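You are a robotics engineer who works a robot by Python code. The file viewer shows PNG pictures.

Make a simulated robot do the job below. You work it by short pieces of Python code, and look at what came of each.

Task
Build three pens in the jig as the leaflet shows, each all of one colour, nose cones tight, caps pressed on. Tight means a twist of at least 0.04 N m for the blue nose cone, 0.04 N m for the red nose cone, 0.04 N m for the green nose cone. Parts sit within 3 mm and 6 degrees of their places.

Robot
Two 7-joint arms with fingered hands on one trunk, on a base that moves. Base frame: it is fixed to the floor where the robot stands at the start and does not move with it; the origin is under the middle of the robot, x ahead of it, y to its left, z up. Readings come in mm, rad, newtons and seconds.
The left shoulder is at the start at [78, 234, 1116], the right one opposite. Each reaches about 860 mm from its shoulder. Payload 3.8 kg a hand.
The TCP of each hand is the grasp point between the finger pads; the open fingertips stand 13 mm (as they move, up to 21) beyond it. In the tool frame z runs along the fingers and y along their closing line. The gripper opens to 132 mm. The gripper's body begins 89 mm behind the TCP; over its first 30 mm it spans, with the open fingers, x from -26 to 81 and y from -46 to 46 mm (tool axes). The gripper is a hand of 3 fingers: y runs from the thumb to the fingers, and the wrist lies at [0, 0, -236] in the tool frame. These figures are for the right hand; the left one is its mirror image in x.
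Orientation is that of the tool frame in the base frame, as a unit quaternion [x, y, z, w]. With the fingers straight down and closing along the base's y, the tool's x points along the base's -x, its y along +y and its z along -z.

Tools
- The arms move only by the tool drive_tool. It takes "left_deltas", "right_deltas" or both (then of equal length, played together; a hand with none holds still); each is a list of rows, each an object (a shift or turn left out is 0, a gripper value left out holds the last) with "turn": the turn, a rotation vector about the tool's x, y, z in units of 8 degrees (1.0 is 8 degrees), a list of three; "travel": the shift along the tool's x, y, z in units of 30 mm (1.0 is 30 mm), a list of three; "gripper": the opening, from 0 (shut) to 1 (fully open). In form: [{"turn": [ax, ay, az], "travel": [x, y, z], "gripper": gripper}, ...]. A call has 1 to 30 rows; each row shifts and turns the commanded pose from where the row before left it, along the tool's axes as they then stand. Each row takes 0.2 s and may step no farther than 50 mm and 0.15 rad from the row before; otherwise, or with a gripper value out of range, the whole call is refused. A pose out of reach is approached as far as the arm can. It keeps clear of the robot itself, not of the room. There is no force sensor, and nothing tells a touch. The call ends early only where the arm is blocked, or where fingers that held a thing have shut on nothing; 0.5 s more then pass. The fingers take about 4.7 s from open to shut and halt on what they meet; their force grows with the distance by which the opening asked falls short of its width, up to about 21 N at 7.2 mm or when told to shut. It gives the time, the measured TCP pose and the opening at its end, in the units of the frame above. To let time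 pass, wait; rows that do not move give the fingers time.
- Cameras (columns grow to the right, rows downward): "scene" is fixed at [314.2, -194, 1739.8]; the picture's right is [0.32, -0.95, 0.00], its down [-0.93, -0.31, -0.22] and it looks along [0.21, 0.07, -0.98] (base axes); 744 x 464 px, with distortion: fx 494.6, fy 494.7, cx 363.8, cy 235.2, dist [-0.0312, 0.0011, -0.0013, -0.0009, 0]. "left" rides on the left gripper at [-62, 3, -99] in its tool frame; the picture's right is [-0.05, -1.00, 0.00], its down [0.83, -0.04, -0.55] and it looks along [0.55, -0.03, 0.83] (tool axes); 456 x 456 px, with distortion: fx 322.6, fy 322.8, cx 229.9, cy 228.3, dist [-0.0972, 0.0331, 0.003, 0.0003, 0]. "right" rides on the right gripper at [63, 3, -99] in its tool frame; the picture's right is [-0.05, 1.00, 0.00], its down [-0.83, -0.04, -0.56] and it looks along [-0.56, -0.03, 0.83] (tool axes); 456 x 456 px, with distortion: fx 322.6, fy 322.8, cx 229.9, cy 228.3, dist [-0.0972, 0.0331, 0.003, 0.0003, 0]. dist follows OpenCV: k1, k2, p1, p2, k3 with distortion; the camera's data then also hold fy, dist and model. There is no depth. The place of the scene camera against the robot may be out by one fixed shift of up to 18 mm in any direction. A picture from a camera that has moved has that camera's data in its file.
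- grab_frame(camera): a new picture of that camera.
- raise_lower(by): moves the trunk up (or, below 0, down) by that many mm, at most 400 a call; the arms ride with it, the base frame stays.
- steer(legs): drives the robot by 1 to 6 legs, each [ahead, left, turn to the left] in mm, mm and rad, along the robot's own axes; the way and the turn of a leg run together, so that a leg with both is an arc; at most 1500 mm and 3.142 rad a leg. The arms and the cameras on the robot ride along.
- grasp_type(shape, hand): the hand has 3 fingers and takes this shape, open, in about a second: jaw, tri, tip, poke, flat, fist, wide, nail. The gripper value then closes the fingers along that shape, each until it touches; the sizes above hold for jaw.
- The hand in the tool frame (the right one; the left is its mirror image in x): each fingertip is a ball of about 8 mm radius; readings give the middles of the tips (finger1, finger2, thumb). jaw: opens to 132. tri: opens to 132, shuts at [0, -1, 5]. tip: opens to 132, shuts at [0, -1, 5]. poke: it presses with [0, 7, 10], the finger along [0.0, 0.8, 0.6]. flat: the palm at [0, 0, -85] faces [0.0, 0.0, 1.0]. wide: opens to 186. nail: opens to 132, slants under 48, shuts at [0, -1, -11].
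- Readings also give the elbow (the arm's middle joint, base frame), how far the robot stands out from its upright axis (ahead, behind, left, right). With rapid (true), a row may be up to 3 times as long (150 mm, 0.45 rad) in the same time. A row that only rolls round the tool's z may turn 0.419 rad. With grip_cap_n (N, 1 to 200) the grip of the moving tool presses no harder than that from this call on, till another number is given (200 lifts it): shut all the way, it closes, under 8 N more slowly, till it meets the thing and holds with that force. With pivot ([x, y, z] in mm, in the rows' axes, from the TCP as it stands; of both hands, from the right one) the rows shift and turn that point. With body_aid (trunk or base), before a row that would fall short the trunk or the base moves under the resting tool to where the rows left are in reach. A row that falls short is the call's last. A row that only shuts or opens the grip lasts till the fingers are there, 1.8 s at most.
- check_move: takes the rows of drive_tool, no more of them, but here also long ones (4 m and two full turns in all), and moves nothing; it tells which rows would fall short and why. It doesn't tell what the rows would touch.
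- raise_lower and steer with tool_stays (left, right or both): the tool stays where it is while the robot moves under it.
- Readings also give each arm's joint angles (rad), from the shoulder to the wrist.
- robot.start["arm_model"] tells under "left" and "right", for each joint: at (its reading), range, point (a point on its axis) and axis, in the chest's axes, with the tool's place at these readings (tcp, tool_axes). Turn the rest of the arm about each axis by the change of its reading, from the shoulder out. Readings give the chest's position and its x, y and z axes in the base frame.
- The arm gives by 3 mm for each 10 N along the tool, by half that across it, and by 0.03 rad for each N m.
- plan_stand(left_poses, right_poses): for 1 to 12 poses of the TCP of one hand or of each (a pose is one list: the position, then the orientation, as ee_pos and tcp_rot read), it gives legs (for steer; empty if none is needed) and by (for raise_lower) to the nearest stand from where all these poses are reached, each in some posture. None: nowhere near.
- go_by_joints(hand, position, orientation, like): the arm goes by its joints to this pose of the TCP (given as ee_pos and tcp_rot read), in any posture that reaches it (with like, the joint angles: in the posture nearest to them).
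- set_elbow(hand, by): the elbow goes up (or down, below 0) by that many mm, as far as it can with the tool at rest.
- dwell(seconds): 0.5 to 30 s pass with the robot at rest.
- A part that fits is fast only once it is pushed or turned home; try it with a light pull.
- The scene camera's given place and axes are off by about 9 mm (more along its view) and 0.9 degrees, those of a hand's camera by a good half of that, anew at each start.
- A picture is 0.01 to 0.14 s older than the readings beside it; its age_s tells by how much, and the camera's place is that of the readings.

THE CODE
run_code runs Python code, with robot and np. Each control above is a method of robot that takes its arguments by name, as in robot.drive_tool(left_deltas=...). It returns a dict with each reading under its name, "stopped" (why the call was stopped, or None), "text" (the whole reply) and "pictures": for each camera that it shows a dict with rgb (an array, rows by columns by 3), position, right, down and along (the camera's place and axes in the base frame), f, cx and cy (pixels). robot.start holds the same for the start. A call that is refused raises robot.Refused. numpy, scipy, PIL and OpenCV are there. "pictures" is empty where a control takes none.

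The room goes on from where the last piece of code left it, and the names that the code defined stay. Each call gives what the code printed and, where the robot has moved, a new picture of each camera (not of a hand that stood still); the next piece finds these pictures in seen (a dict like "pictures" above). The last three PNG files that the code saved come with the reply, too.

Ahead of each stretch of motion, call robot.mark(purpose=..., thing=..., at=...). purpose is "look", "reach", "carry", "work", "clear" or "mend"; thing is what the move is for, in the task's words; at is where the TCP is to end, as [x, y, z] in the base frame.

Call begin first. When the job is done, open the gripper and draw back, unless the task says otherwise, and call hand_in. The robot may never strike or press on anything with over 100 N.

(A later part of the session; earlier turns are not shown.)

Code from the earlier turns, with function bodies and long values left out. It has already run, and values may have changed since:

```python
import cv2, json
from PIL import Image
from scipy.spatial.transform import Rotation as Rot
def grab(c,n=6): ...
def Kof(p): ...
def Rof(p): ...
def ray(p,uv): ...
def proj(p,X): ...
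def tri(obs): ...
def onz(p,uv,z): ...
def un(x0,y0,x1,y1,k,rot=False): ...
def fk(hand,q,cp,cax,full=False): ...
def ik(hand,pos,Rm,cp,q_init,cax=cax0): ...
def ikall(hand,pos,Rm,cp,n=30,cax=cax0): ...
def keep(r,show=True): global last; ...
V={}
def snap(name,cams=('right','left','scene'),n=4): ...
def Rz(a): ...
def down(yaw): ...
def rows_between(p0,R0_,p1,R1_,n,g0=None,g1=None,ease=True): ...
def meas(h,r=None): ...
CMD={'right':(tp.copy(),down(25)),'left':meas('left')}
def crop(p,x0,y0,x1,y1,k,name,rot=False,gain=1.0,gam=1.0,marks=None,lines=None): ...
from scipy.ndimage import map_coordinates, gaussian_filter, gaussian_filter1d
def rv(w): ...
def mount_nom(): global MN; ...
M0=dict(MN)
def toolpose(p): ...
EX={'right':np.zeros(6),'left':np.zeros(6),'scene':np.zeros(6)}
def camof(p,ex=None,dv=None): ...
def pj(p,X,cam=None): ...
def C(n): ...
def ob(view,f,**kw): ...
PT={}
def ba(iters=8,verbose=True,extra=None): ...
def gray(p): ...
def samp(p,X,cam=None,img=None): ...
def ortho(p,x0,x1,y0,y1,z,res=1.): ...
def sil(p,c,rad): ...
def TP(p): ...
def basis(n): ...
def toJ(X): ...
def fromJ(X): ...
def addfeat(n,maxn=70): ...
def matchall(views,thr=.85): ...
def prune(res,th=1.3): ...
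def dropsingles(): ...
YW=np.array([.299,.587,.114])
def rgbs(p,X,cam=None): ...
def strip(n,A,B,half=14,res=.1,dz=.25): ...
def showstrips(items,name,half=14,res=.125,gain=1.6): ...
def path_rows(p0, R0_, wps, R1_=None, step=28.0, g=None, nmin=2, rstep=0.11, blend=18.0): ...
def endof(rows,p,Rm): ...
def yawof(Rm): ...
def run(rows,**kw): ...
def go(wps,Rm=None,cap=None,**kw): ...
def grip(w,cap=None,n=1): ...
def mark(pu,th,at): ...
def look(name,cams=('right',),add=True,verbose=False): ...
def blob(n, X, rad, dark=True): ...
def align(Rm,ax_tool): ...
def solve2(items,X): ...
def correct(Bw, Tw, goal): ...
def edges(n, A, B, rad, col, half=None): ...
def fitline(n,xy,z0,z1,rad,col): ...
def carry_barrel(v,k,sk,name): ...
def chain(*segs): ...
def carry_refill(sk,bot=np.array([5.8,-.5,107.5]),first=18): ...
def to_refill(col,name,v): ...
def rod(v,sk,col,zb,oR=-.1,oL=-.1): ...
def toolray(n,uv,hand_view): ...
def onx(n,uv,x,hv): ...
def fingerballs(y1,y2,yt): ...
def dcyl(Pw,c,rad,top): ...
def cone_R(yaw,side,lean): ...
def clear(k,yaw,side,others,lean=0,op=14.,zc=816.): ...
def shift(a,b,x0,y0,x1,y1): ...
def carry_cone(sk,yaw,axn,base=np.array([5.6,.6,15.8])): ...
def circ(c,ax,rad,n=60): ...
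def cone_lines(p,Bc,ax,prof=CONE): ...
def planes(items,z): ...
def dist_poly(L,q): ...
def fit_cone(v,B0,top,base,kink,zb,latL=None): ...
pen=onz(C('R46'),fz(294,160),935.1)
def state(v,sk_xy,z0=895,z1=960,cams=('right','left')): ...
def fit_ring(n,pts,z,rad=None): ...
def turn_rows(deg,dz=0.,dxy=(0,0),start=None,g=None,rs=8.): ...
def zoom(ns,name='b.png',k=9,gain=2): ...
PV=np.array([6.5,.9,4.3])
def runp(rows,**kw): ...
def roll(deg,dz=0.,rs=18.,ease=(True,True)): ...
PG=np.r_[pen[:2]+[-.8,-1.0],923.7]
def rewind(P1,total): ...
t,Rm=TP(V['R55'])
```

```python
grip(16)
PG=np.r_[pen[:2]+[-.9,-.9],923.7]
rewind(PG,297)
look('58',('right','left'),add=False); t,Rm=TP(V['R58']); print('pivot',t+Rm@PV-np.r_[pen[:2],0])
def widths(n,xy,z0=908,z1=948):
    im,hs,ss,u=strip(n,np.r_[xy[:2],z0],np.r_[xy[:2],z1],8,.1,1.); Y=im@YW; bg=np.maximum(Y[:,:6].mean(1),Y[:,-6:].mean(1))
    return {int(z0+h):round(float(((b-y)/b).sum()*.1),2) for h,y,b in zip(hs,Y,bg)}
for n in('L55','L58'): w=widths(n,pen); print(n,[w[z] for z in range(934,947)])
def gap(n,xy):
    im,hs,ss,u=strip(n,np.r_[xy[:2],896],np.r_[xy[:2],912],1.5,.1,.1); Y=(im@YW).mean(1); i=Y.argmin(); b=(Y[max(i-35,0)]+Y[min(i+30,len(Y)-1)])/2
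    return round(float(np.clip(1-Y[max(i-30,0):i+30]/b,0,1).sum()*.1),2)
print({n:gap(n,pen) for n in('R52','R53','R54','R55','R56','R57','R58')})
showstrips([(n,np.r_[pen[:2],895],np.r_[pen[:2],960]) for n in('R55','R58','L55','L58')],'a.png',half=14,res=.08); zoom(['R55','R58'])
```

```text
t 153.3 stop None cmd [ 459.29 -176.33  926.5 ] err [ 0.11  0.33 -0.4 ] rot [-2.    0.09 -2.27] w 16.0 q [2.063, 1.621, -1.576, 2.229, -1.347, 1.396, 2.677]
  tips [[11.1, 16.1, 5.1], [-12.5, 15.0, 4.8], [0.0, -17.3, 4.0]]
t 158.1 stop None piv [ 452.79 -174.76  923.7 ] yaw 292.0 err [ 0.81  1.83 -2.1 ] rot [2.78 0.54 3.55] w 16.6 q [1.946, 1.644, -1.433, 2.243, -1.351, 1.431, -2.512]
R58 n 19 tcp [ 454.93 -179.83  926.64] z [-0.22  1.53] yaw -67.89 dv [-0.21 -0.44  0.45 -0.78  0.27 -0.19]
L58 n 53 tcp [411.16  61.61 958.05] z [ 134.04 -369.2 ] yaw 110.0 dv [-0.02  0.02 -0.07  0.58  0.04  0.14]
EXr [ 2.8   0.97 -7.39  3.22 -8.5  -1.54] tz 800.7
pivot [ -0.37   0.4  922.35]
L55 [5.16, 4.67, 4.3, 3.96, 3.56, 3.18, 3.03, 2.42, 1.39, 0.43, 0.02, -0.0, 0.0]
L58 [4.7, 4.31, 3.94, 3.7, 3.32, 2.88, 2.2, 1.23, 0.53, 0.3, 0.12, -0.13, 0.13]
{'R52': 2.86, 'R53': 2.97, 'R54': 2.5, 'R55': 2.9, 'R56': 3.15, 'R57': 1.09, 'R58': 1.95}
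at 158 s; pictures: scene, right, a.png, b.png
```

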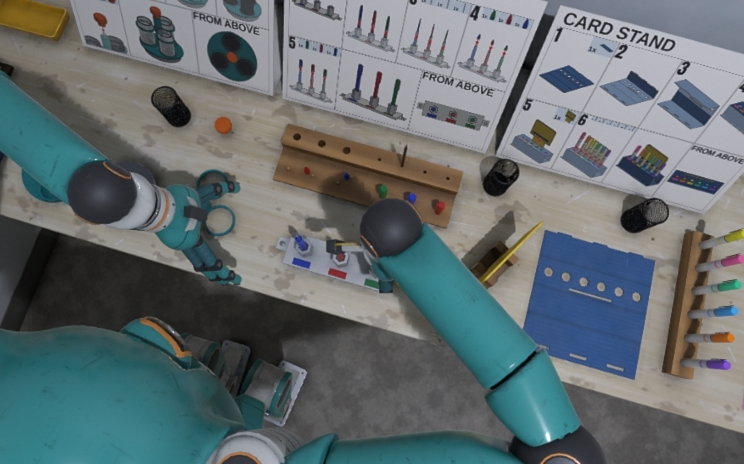

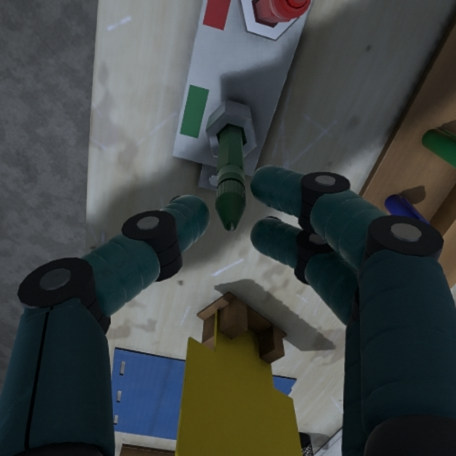

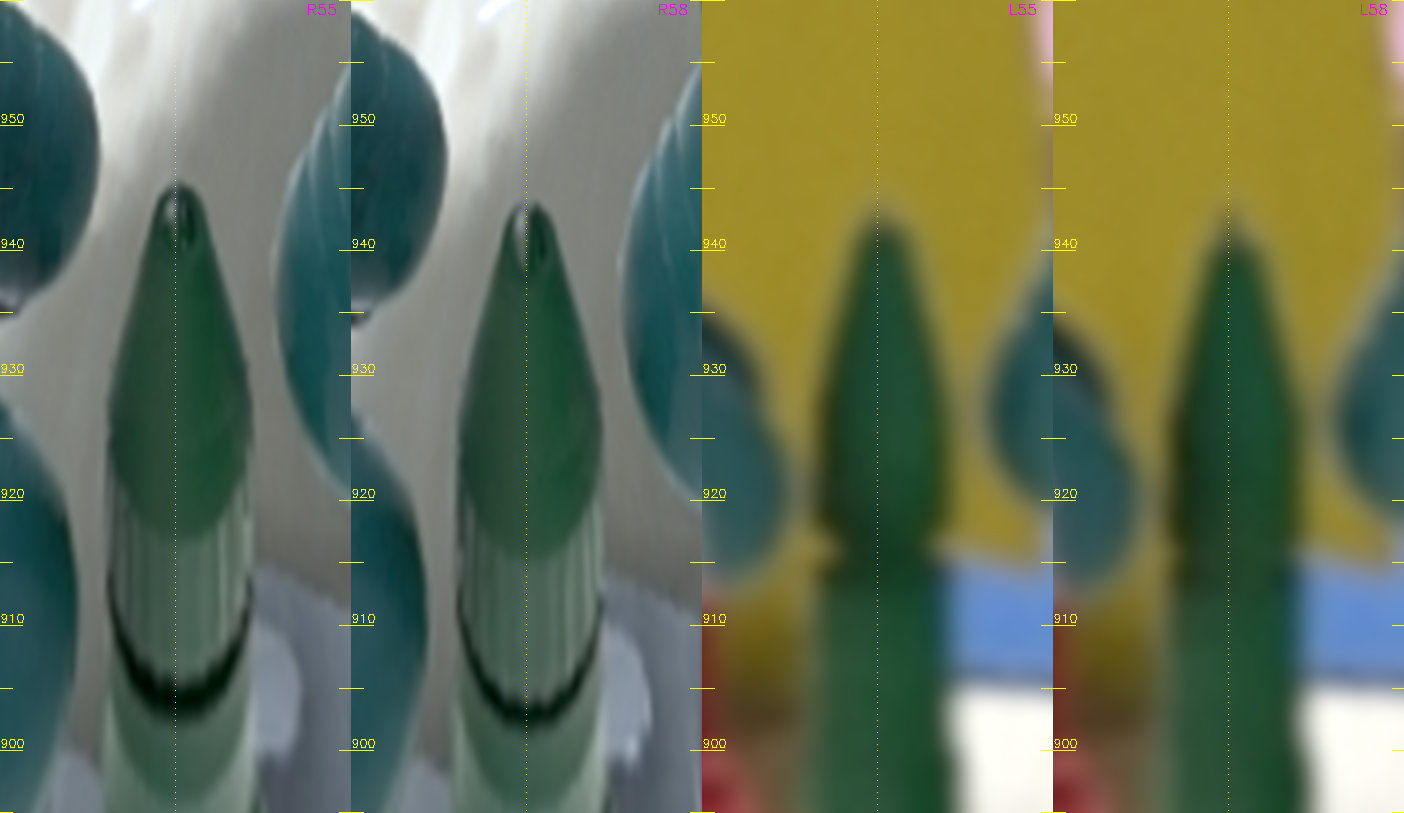

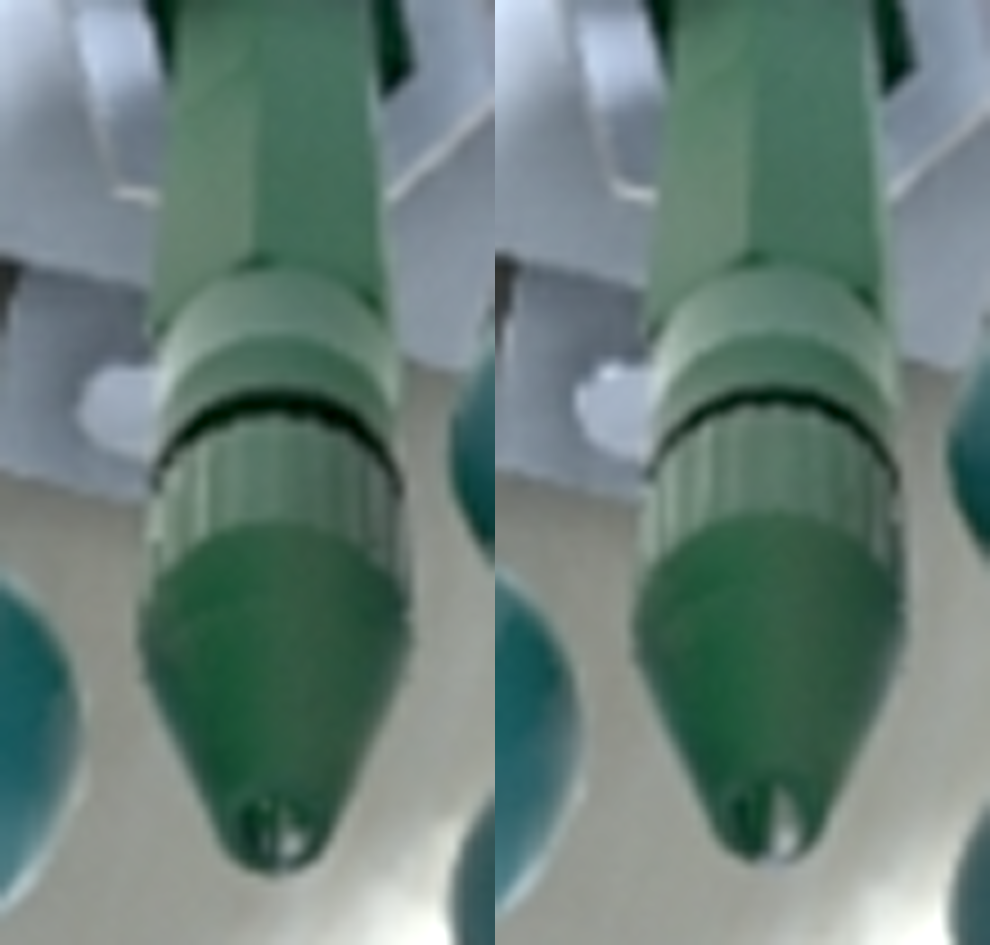

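```python
grip(0,cap=10,n=3)
snap('59',('right',))
runp(roll(297,dz=-1.2,rs=11),rapid=True)
snap('60',('right',)); print(last['right_fingertips'])
zoom(['R58','R59','R60'])
```

```text
t 159.9 stop None cmd [ 454.39 -181.13  928.  ] err [ 0.61  2.03 -2.2 ] rot [ 1.66 -1.12  0.77] w 2.8 q [1.944, 1.646, -1.433, 2.244, -1.351, 1.431, -2.508]
  tips [[12.3, 11.0, 5.6], [-11.3, 1.9, 2.7], [-0.2, -9.6, 2.4]]
t 166.0 stop None piv [ 452.79 -174.76  922.5 ] yaw 355.0 err [-0.59  2.03 -0.2 ] rot [-0.    0.   -2.27] w 1.3 q [2.072, 1.621, -1.581, 2.231, -1.346, 1.396, 2.681]
[[12.0, 10.1, 6.2], [-12.6, 1.4, 2.1], [0.2, -9.7, 4.6]]
at 166 s; pictures: scene, right, b.png
```

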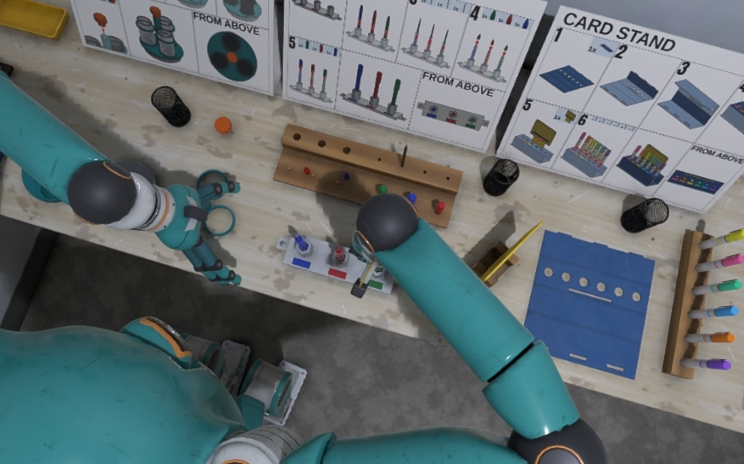

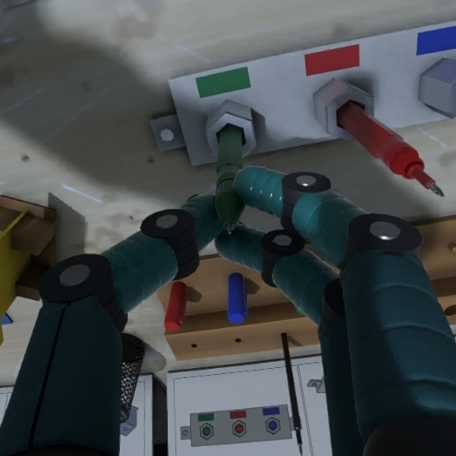

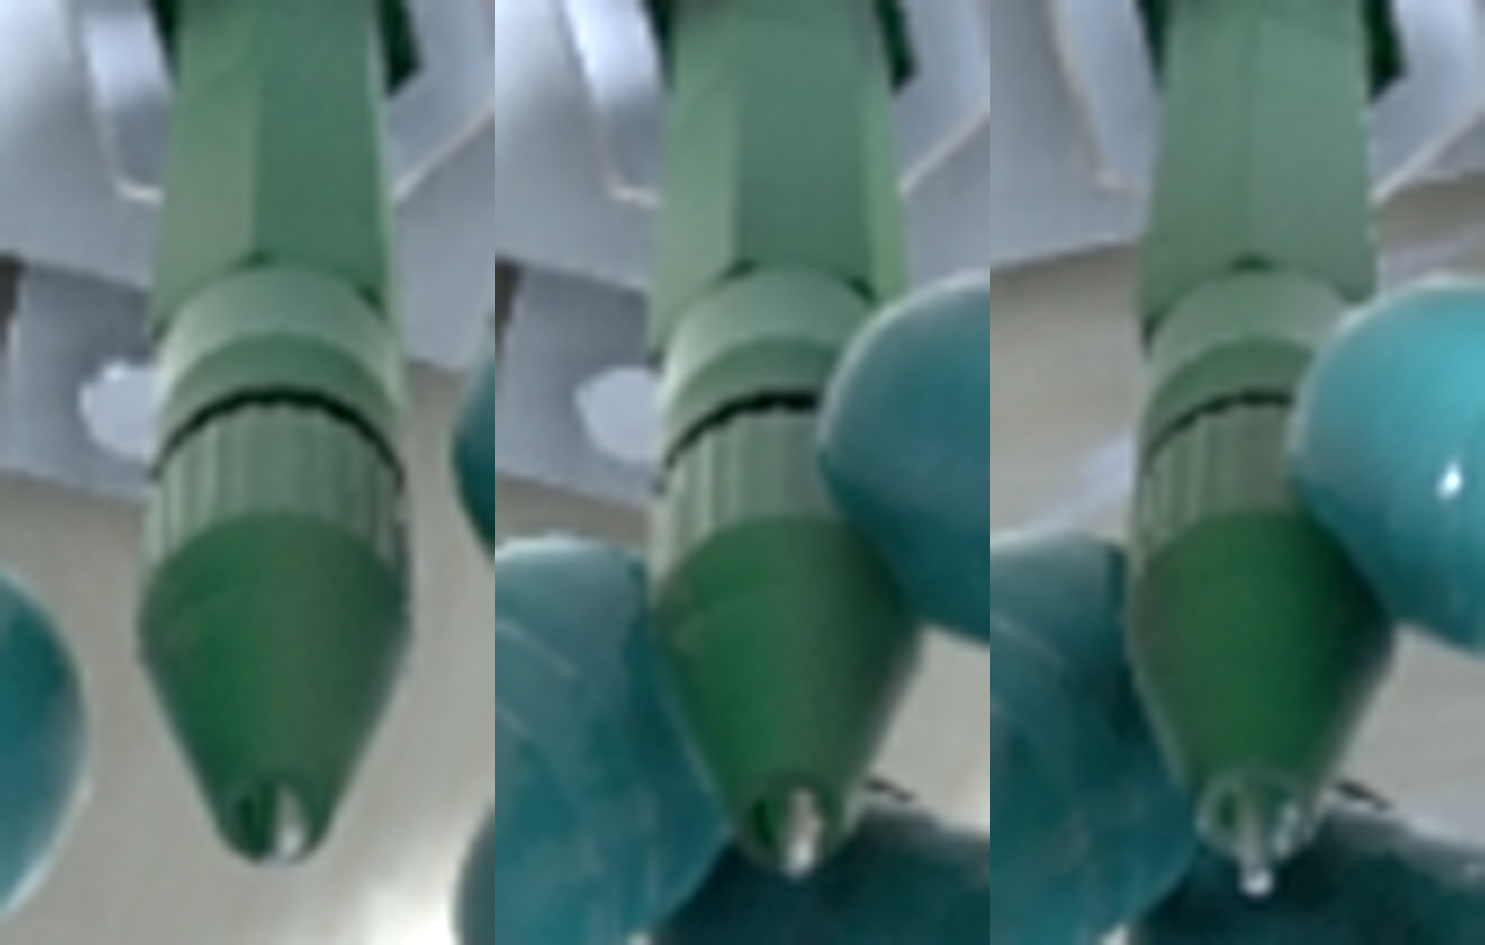

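```python
grip(16)
PG=np.r_[pen[:2]+[-.9,-.9],923.]
rewind(PG,297)
look('61',('right','left'),add=False)
for n in('L58','L61'): w=widths(n,pen); print(n,[w[z] for z in range(934,947)])
print({n:gap(n,pen) for n in('R58','R61')})
grip(0,cap=10,n=3); snap('62',('right',),8)
showstrips([(n,np.r_[pen[:2],895],np.r_[pen[:2],960]) for n in('R58','R61','L58','L61')],'a.png',half=14,res=.08); zoom(['R58','R61','R62'])
```

```text
t 167.2 stop None cmd [ 459.19 -176.23  926.8 ] err [-0.79  1.83 -0.1 ] rot [-0.    0.   -0.27] w 16.0 q [2.072, 1.621, -1.581, 2.231, -1.346, 1.396, 2.679]
  tips [[11.7, 15.7, 5.3], [-13.0, 15.7, 4.9], [-0.7, -16.7, 4.1]]
t 172.0 stop None piv [ 452.79 -174.76  923.  ] yaw 292.0 err [-0.59  0.13  2.1 ] rot [ 1.66 -1.12  0.77] w 16.3 q [1.95, 1.646, -1.438, 2.244, -1.349, 1.431, -2.512]
R61 n 19 tcp [ 454.26 -180.17  928.17] z [0.68 2.52] yaw -67.99 dv [-0.09  0.24 -0.71  1.49  0.23 -0.93]
L61 n 55 tcp [411.14  61.62 958.16] z [ 134.05 -369.25] yaw 109.99 dv [ 0.05  0.03 -0.06  0.56  0.03  0.03]
EXr [ 2.79  0.97 -7.39  3.31 -8.5  -1.55] tz 800.71
L58 [4.7, 4.31, 3.94, 3.7, 3.33, 2.89, 2.2, 1.23, 0.53, 0.3, 0.13, -0.13, 0.13]
L61 [4.43, 4.16, 3.79, 3.49, 3.09, 2.18, 1.1, 0.44, 0.31, 0.34, 0.22, 0.03, 0.17]
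{'R58': 1.94, 'R61': 1.0}
t 173.6 stop None cmd [ 454.39 -181.13  927.3 ] err [-0.89  0.33  2.1 ] rot [ 0.54 -2.78  0.77] w 1.2 q [1.95, 1.648, -1.436, 2.246, -1.349, 1.431, -2.508]
  tips [[12.0, 13.7, 5.4], [-11.5, 3.7, 2.6], [0.1, -8.1, 3.9]]
at 174 s; pictures: scene, right, a.png, b.png
```

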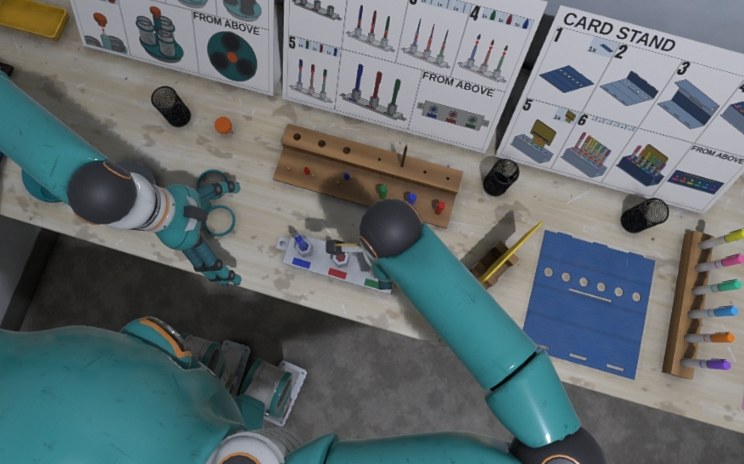

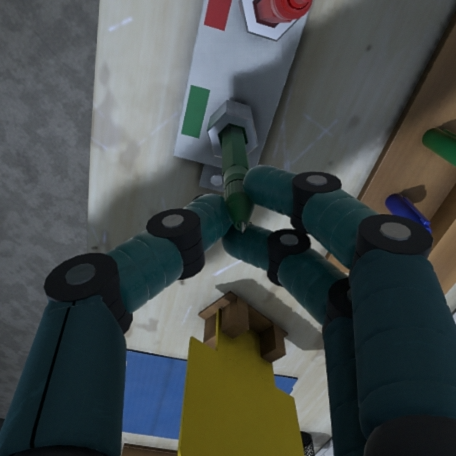

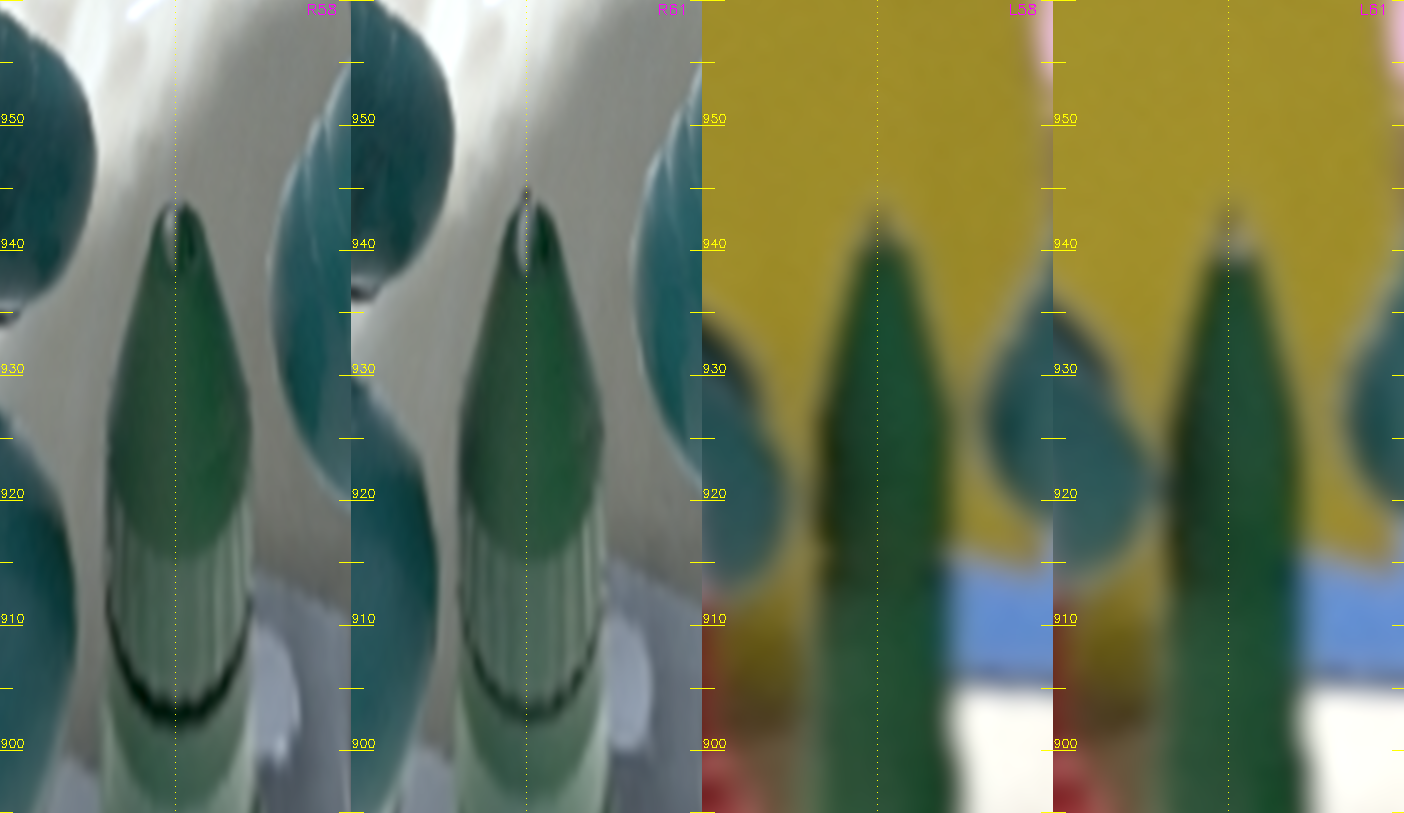

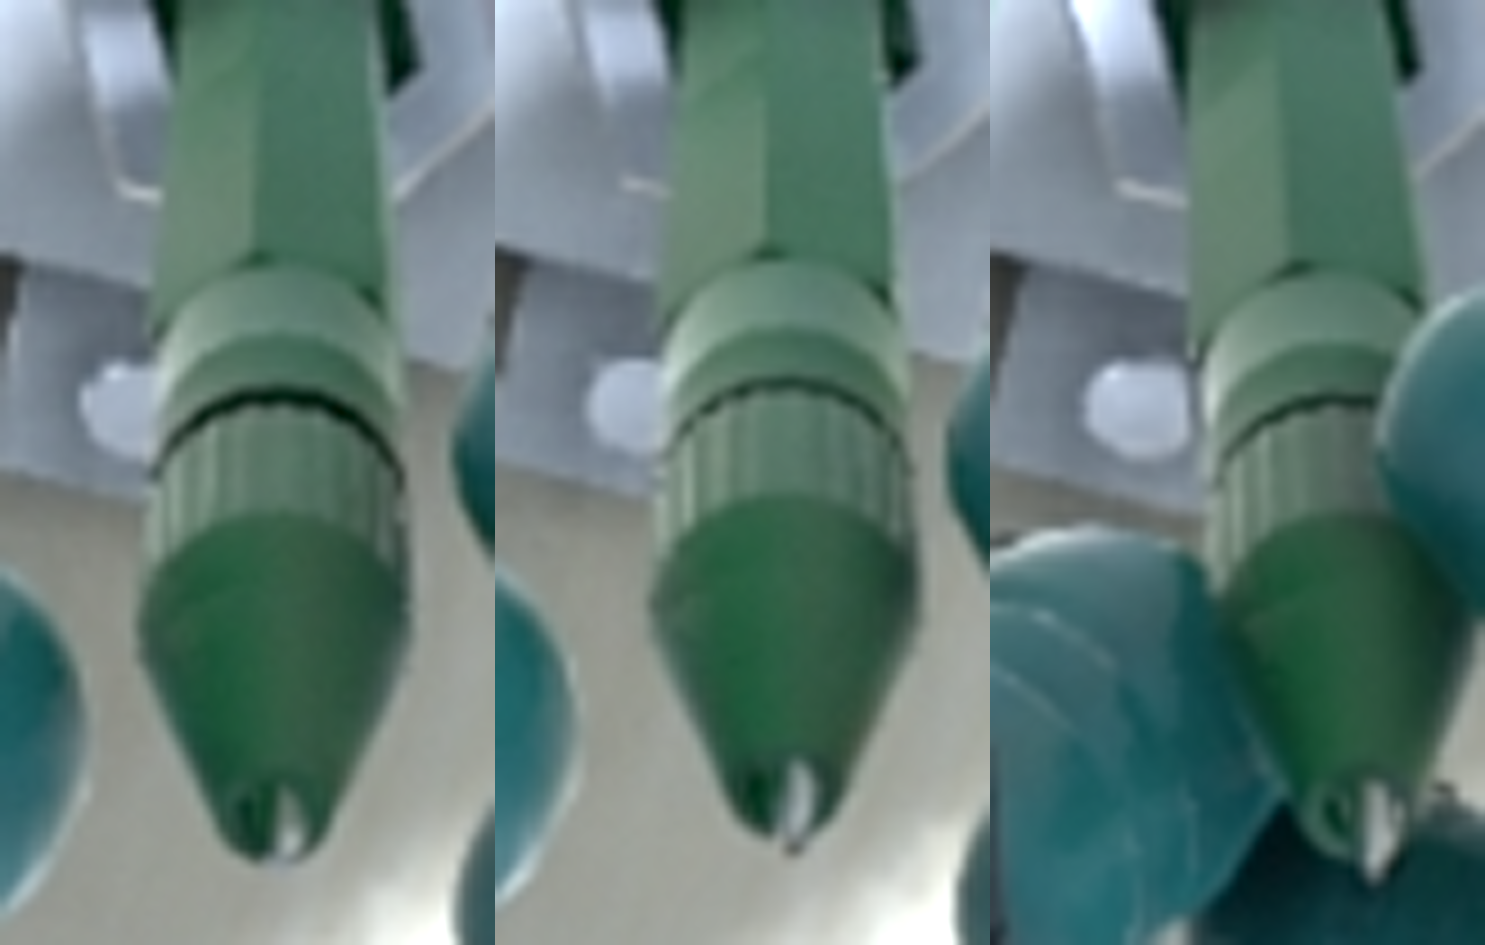

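```python
def toolcam():
    return M0['right'][0]+EX['right'][:3],M0['right'][1]@rv(EX['right'][3:])
def ribs(n,y0=1.,zb=12.,show=None):
    # find the cone in the tool frame from the kink ring and left outline, then unroll the ribbed band
    p=V[n]; cam=toolcam(); Yl=p['avg']@YW; a=p['avg']; sat=(a.max(2)-a.min(2))/(a.max(2)+1)
    th=np.radians(np.arange(-80,21,1.))
    def S(img,x,y,h,rad=5.85,th=th):
        uv=pj(p,np.stack([x+rad*np.cos(th),y+rad*np.sin(th),0*th+zb-h],-1),cam); return map_coordinates(img,[uv[:,1],uv[:,0]],order=1)
    mn=gaussian_filter(a.min(2),.5)
    sc,x,y=max(((S(mn,x,y,10.2,6.3)/(S(mn,x,y,10.2,5.4)+3)).mean(),x,y) for x in np.arange(3,10,.1) for y in np.arange(y0-3.5,y0+3.5,.1))
    th2=np.radians(np.arange(-62,19,.5)); band=np.array([S(Yl,x,y,h,5.75,th2) for h in np.arange(2,8.6,.5)]).mean(0)
    d=(band/gaussian_filter1d(band,14)-1)*np.hanning(len(band))**.5
    F={N:(d*np.exp(-1j*N*th2)).sum() for N in range(14,34)}
    return x,y,F,d
for n in('R55','R56','R57','R58','R59','R60','R61','R62'):
    x,y,F,d=ribs(n); N=max(F,key=lambda k:abs(F[k])); print(n,round(x,1),round(y,1),N,round(abs(F[N]),1),'phase24',round(np.degrees(np.angle(F[24]))),round(abs(F[24]),1))
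```

```text
R55 4.5 0.8 21 2.8 phase24 37 2.2
R56 9.9 0.7 14 0.6 phase24 -174 0.4
R57 9.8 0.9 23 0.2 phase24 -89 0.2
R58 4.9 0.8 21 2.7 phase24 -31 2.1
R59 4.9 1.7 21 2.7 phase24 -173 1.9
R60 5.3 1.1 18 2.0 phase24 70 1.4
R61 5.8 1.6 21 2.9 phase24 -16 2.0
R62 4.8 4.4 21 2.3 phase24 145 1.4
at 174 s; pictures: none, as the robot has not moved
```

```python
def ribs(n,zb=12.):
    p=V[n]; cam=toolcam(); a=p['avg']; Yl=a.mean(2); th=np.radians(np.arange(-78,12,1.5))
    def S(x,y,h,rad,th):
        uv=pj(p,np.stack(np.broadcast_arrays(x+rad*np.cos(th),y+rad*np.sin(th),zb-h),-1),cam); return map_coordinates(Yl,[uv[...,1],uv[...,0]],order=1)
    xs,ys=np.meshgrid(np.arange(2,10,.07),np.arange(-3,6,.07),indexing='ij'); X=xs[...,None];Y=ys[...,None]
    c0=S(X,Y,0,5.85,th); sc=(np.minimum(S(X,Y,0,6.45,th),S(X,Y,0,5.25,th))/(c0+3)); sc=np.log(sc+1e-3).mean(-1); i=np.unravel_index(sc.argmax(),sc.shape); x,y=xs[i],ys[i]
    th2=np.radians(np.arange(-62,19,.5)); band=np.array([S(x,y,h,5.7,th2) for h in np.arange(2.5,8.6,.5)]).mean(0)
    d=(band/gaussian_filter1d(band,14)-1)*np.hanning(len(band))**.5
    F={N:(d*np.exp(-1j*N*(th2+.6))).sum() for N in range(14,34)}; N=max(F,key=lambda k:abs(F[k]))
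    hs=np.arange(-3.5,3.6,.1); prof=np.array([S(x,y,h,5.85,np.radians(np.arange(-36,1,1.))).mean() for h in hs]); bgl=np.linspace(prof[:5].mean(),prof[-5:].mean(),len(hs))
    print(' ',n,'xy %.1f %.1f N %d amp %.1f phase %d gap %.2f'%(x,y,N,abs(F[20]),np.degrees(np.angle(F[20])),(1-prof/bgl).sum()*.1))
    return np.degrees(np.angle(F[20]))
for n in('R58','R59','R60','R61','R62'): ribs(n)
PV=np.array([6.1,2.6,4.3]); c,Rc=CMD['right']; d=Rc.T@(np.r_[PG[:2]+[.2,0],0]-(c+Rc@PV)*[1,1,0]); print(d)
rows=roll(135,dz=-.5,rs=11); rows[0]['travel']=[float(d[0]/30),float(d[1]/30),rows[0]['travel'][2]]
runp(rows,rapid=True); snap('63',('right',),8); ribs('R63')
runp(roll(45,dz=-.15,rs=8)); snap('64',('right',),8); ribs('R64'); print(last['right_fingertips'])
zoom(['R62','R63','R64'])
```

```text
R58 xy 5.6 0.9 N 21 amp 2.8 phase -86 gap 1.68
  R59 xy 5.4 1.4 N 21 amp 2.8 phase 34 gap 1.74
  R60 xy 5.6 0.6 N 20 amp 2.2 phase -143 gap 0.84
  R61 xy 6.3 1.6 N 20 amp 3.0 phase -99 gap 0.75
  R62 xy 5.3 4.1 N 21 amp 2.5 phase -20 gap 0.81
[ 0.33 -1.51 -0.  ]
t 177.0 stop None piv [ 452.99 -174.76  922.5 ] yaw 157.0 err [1.01 1.88 0.7 ] rot [4.32 1.16 1.24] w 1.6 q [1.981, 1.628, -1.464, 2.269, -1.346, 1.421, -0.112]
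  R63 xy 5.7 3.9 N 18 amp 1.6 phase -173 gap 0.55
t 178.7 stop None piv [ 452.99 -174.76  922.35] yaw 112.0 err [-0.22  0.83 -0.25] rot [-1.66  1.12 -0.89] w 2.3 q [2.012, 1.613, -1.497, 2.255, -1.346, 1.417, 0.675]
  R64 xy 5.7 3.6 N 18 amp 1.5 phase -142 gap 0.49
[[11.1, 11.9, 4.5], [-11.7, 2.4, 2.8], [-0.2, -7.5, 2.5]]
at 179 s; pictures: scene, right, b.png
```

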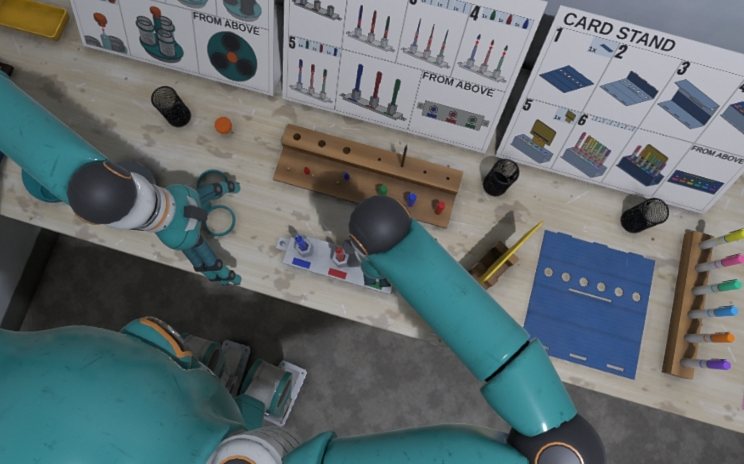

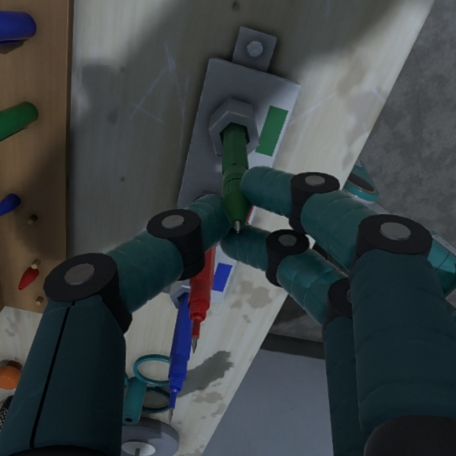

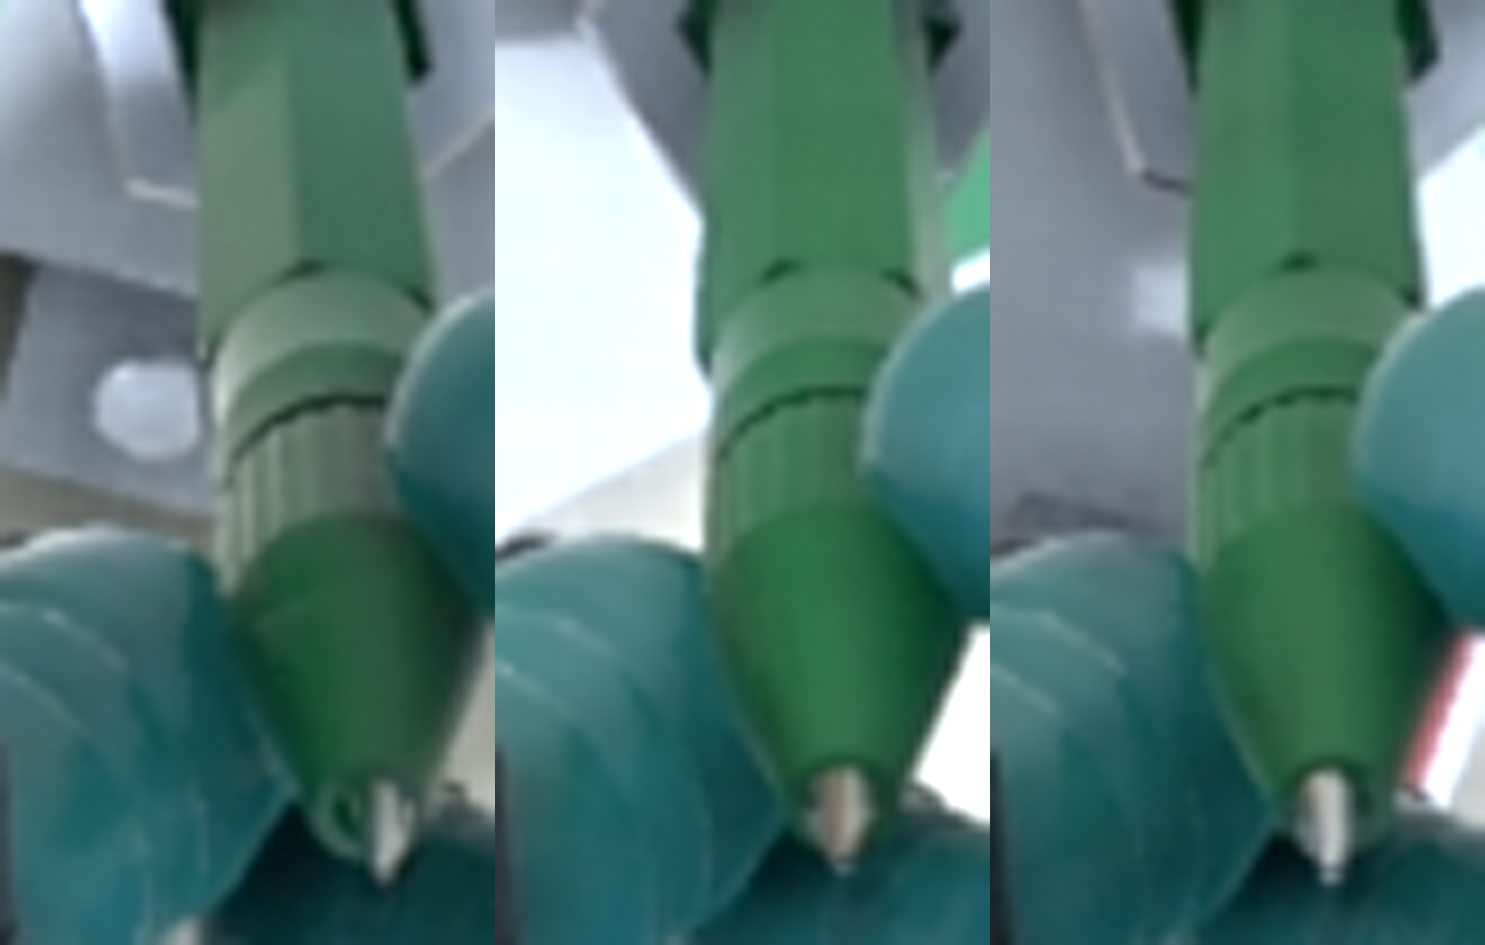

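```python
def unroll(n,zb=12.,a0=-80,a1=80):
    p=V[n]; cam=toolcam(); Yl=p['avg'].mean(2); th=np.radians(np.arange(-78,12,1.5))
    def S(x,y,h,rad,th,o=1):
        uv=pj(p,np.stack(np.broadcast_arrays(x+rad*np.cos(th),y+rad*np.sin(th),zb-h),-1),cam); return map_coordinates(Yl,[uv[...,1],uv[...,0]],order=o)
    xs,ys=np.meshgrid(np.arange(2,10,.07),np.arange(-3,6,.07),indexing='ij'); X=xs[...,None];Y=ys[...,None]
    sc=np.log(np.minimum(S(X,Y,0,6.45,th),S(X,Y,0,5.25,th))/(S(X,Y,0,5.85,th)+3)+1e-3).mean(-1); i=np.unravel_index(sc.argmax(),sc.shape); x,y=xs[i],ys[i]
    U=S(x,y,np.arange(-4,11,.1)[:,None],5.75,np.radians(np.arange(a0,a1,.2))[None,:],3)
    U=U/np.median(U[60:120,100:350]); im=np.clip((U-.55)*300,0,255).astype(np.uint8); im=np.dstack([im]*3).copy()
    for a in range(a0,a1,10): cv2.line(im,((a-a0)*5,0),((a-a0)*5,8),(255,0,0),1)
    cv2.putText(im,n,(0,145),0,.6,(255,255,0),1); return im
Image.fromarray(np.vstack([unroll(n) for n in('R55','R58','R61','R62','R63','R64')])).save('a.png')
uv=pj(V['R2'],PT['ng']-[0,0,16]).astype(int); crop(V['R2'],uv[0]-15,uv[1]-15,uv[0]+15,uv[1]+15,25,'b.png',gain=3);
```

```text
at 179 s; pictures: a.png, b.png
```

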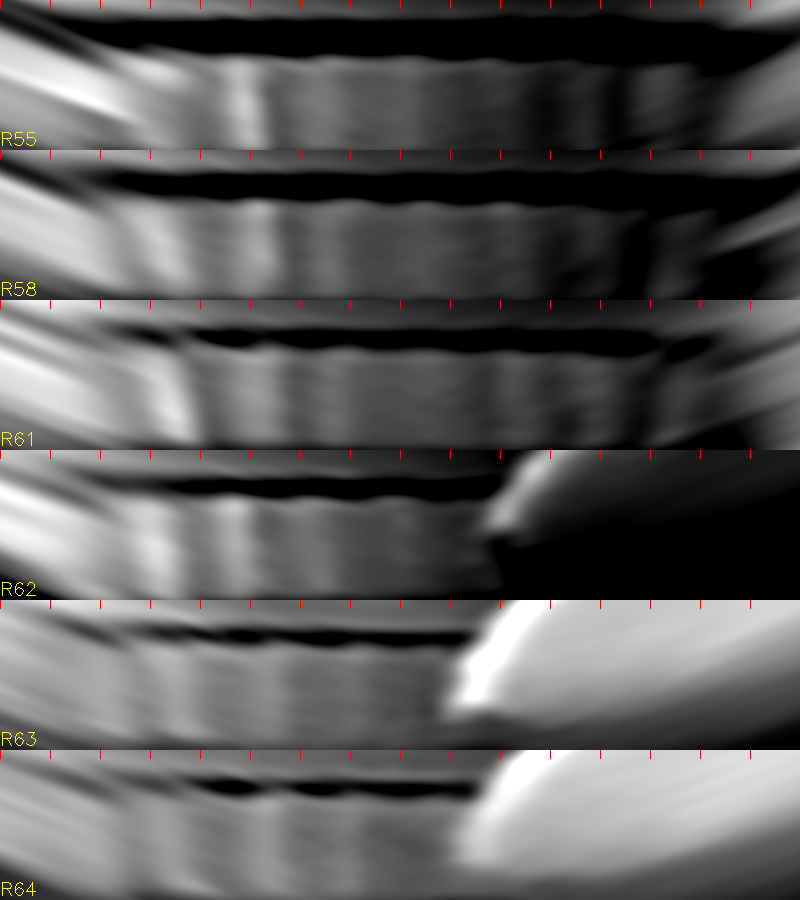

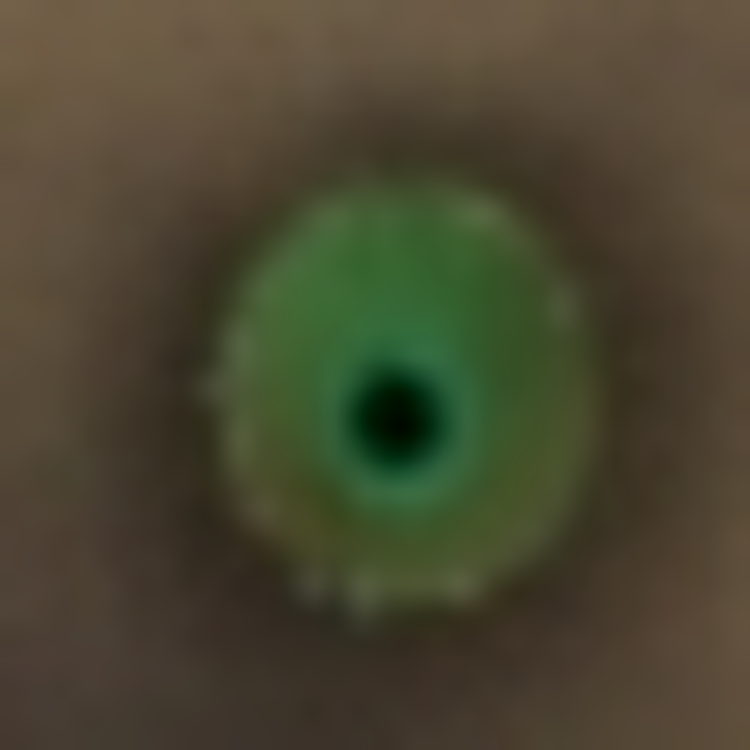

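```python
def wrap(a): return (a+180)%360-180
ph=ribs('R64'); ns=['R64']
for i in range(4):
    runp(roll(27,dz=-.05,rs=8)); v='65%d'%i; snap(v,('right',),8); p2=ribs('R'+v); ns.append('R'+v); d=wrap(p2-ph); ph=p2; print('   change',round(d),last['right_fingertips'])
    if abs(d)>75: break
Image.fromarray(np.vstack([unroll(n) for n in ns])).save('a.png'); zoom(ns[-3:])
```

```text
R64 xy 5.7 3.6 N 18 amp 1.5 phase -142 gap 0.49
t 180.0 stop None piv [ 452.99 -174.76  922.3 ] yaw 85.0 err [1.28 0.31 0.6 ] rot [0.12 2.83 1.47] w 2.3 q [2.035, 1.607, -1.525, 2.239, -1.342, 1.412, 1.133]
  R650 xy 5.7 3.6 N 18 amp 1.6 phase -146 gap 0.42
   change -5 [[11.1, 11.9, 4.5], [-11.7, 2.4, 2.8], [-0.2, -7.5, 2.5]]
t 181.3 stop None piv [ 452.99 -174.76  922.25] yaw 58.0 err [1.17 0.47 1.95] rot [ 0.97 -1.75  3.18] w 2.5 q [2.051, 1.611, -1.552, 2.236, -1.347, 1.4, 1.593]
  R651 xy 5.7 3.6 N 18 amp 1.9 phase -146 gap 0.36
   change 1 [[11.1, 11.9, 4.5], [-11.7, 2.4, 2.8], [-0.2, -7.5, 2.5]]
t 182.7 stop None piv [ 452.99 -174.76  922.2 ] yaw 31.0 err [ 1.64 -0.35  0.6 ] rot [-0.    0.   -0.16] w 2.5 q [2.039, 1.616, -1.541, 2.227, -1.346, 1.405, 2.056]
  R652 xy 5.7 3.7 N 18 amp 1.9 phase -104 gap 0.18
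   change 41 [[11.1, 11.9, 4.5], [-11.7, 2.4, 2.8], [-0.2, -7.5, 2.5]]
t 183.9 stop None piv [ 452.99 -174.76  922.15] yaw 4.0 err [1.44 0.63 1.75] rot [-0.07  2.    0.72] w 2.5 q [2.068, 1.625, -1.576, 2.225, -1.34, 1.398, 2.513]
  R653 xy 5.7 3.6 N 19 amp 2.3 phase -129 gap 0.17
   change -25 [[11.1, 11.9, 4.5], [-11.7, 2.4, 2.8], [-0.2, -7.5, 2.5]]
at 184 s; pictures: scene, right, a.png, b.png
```

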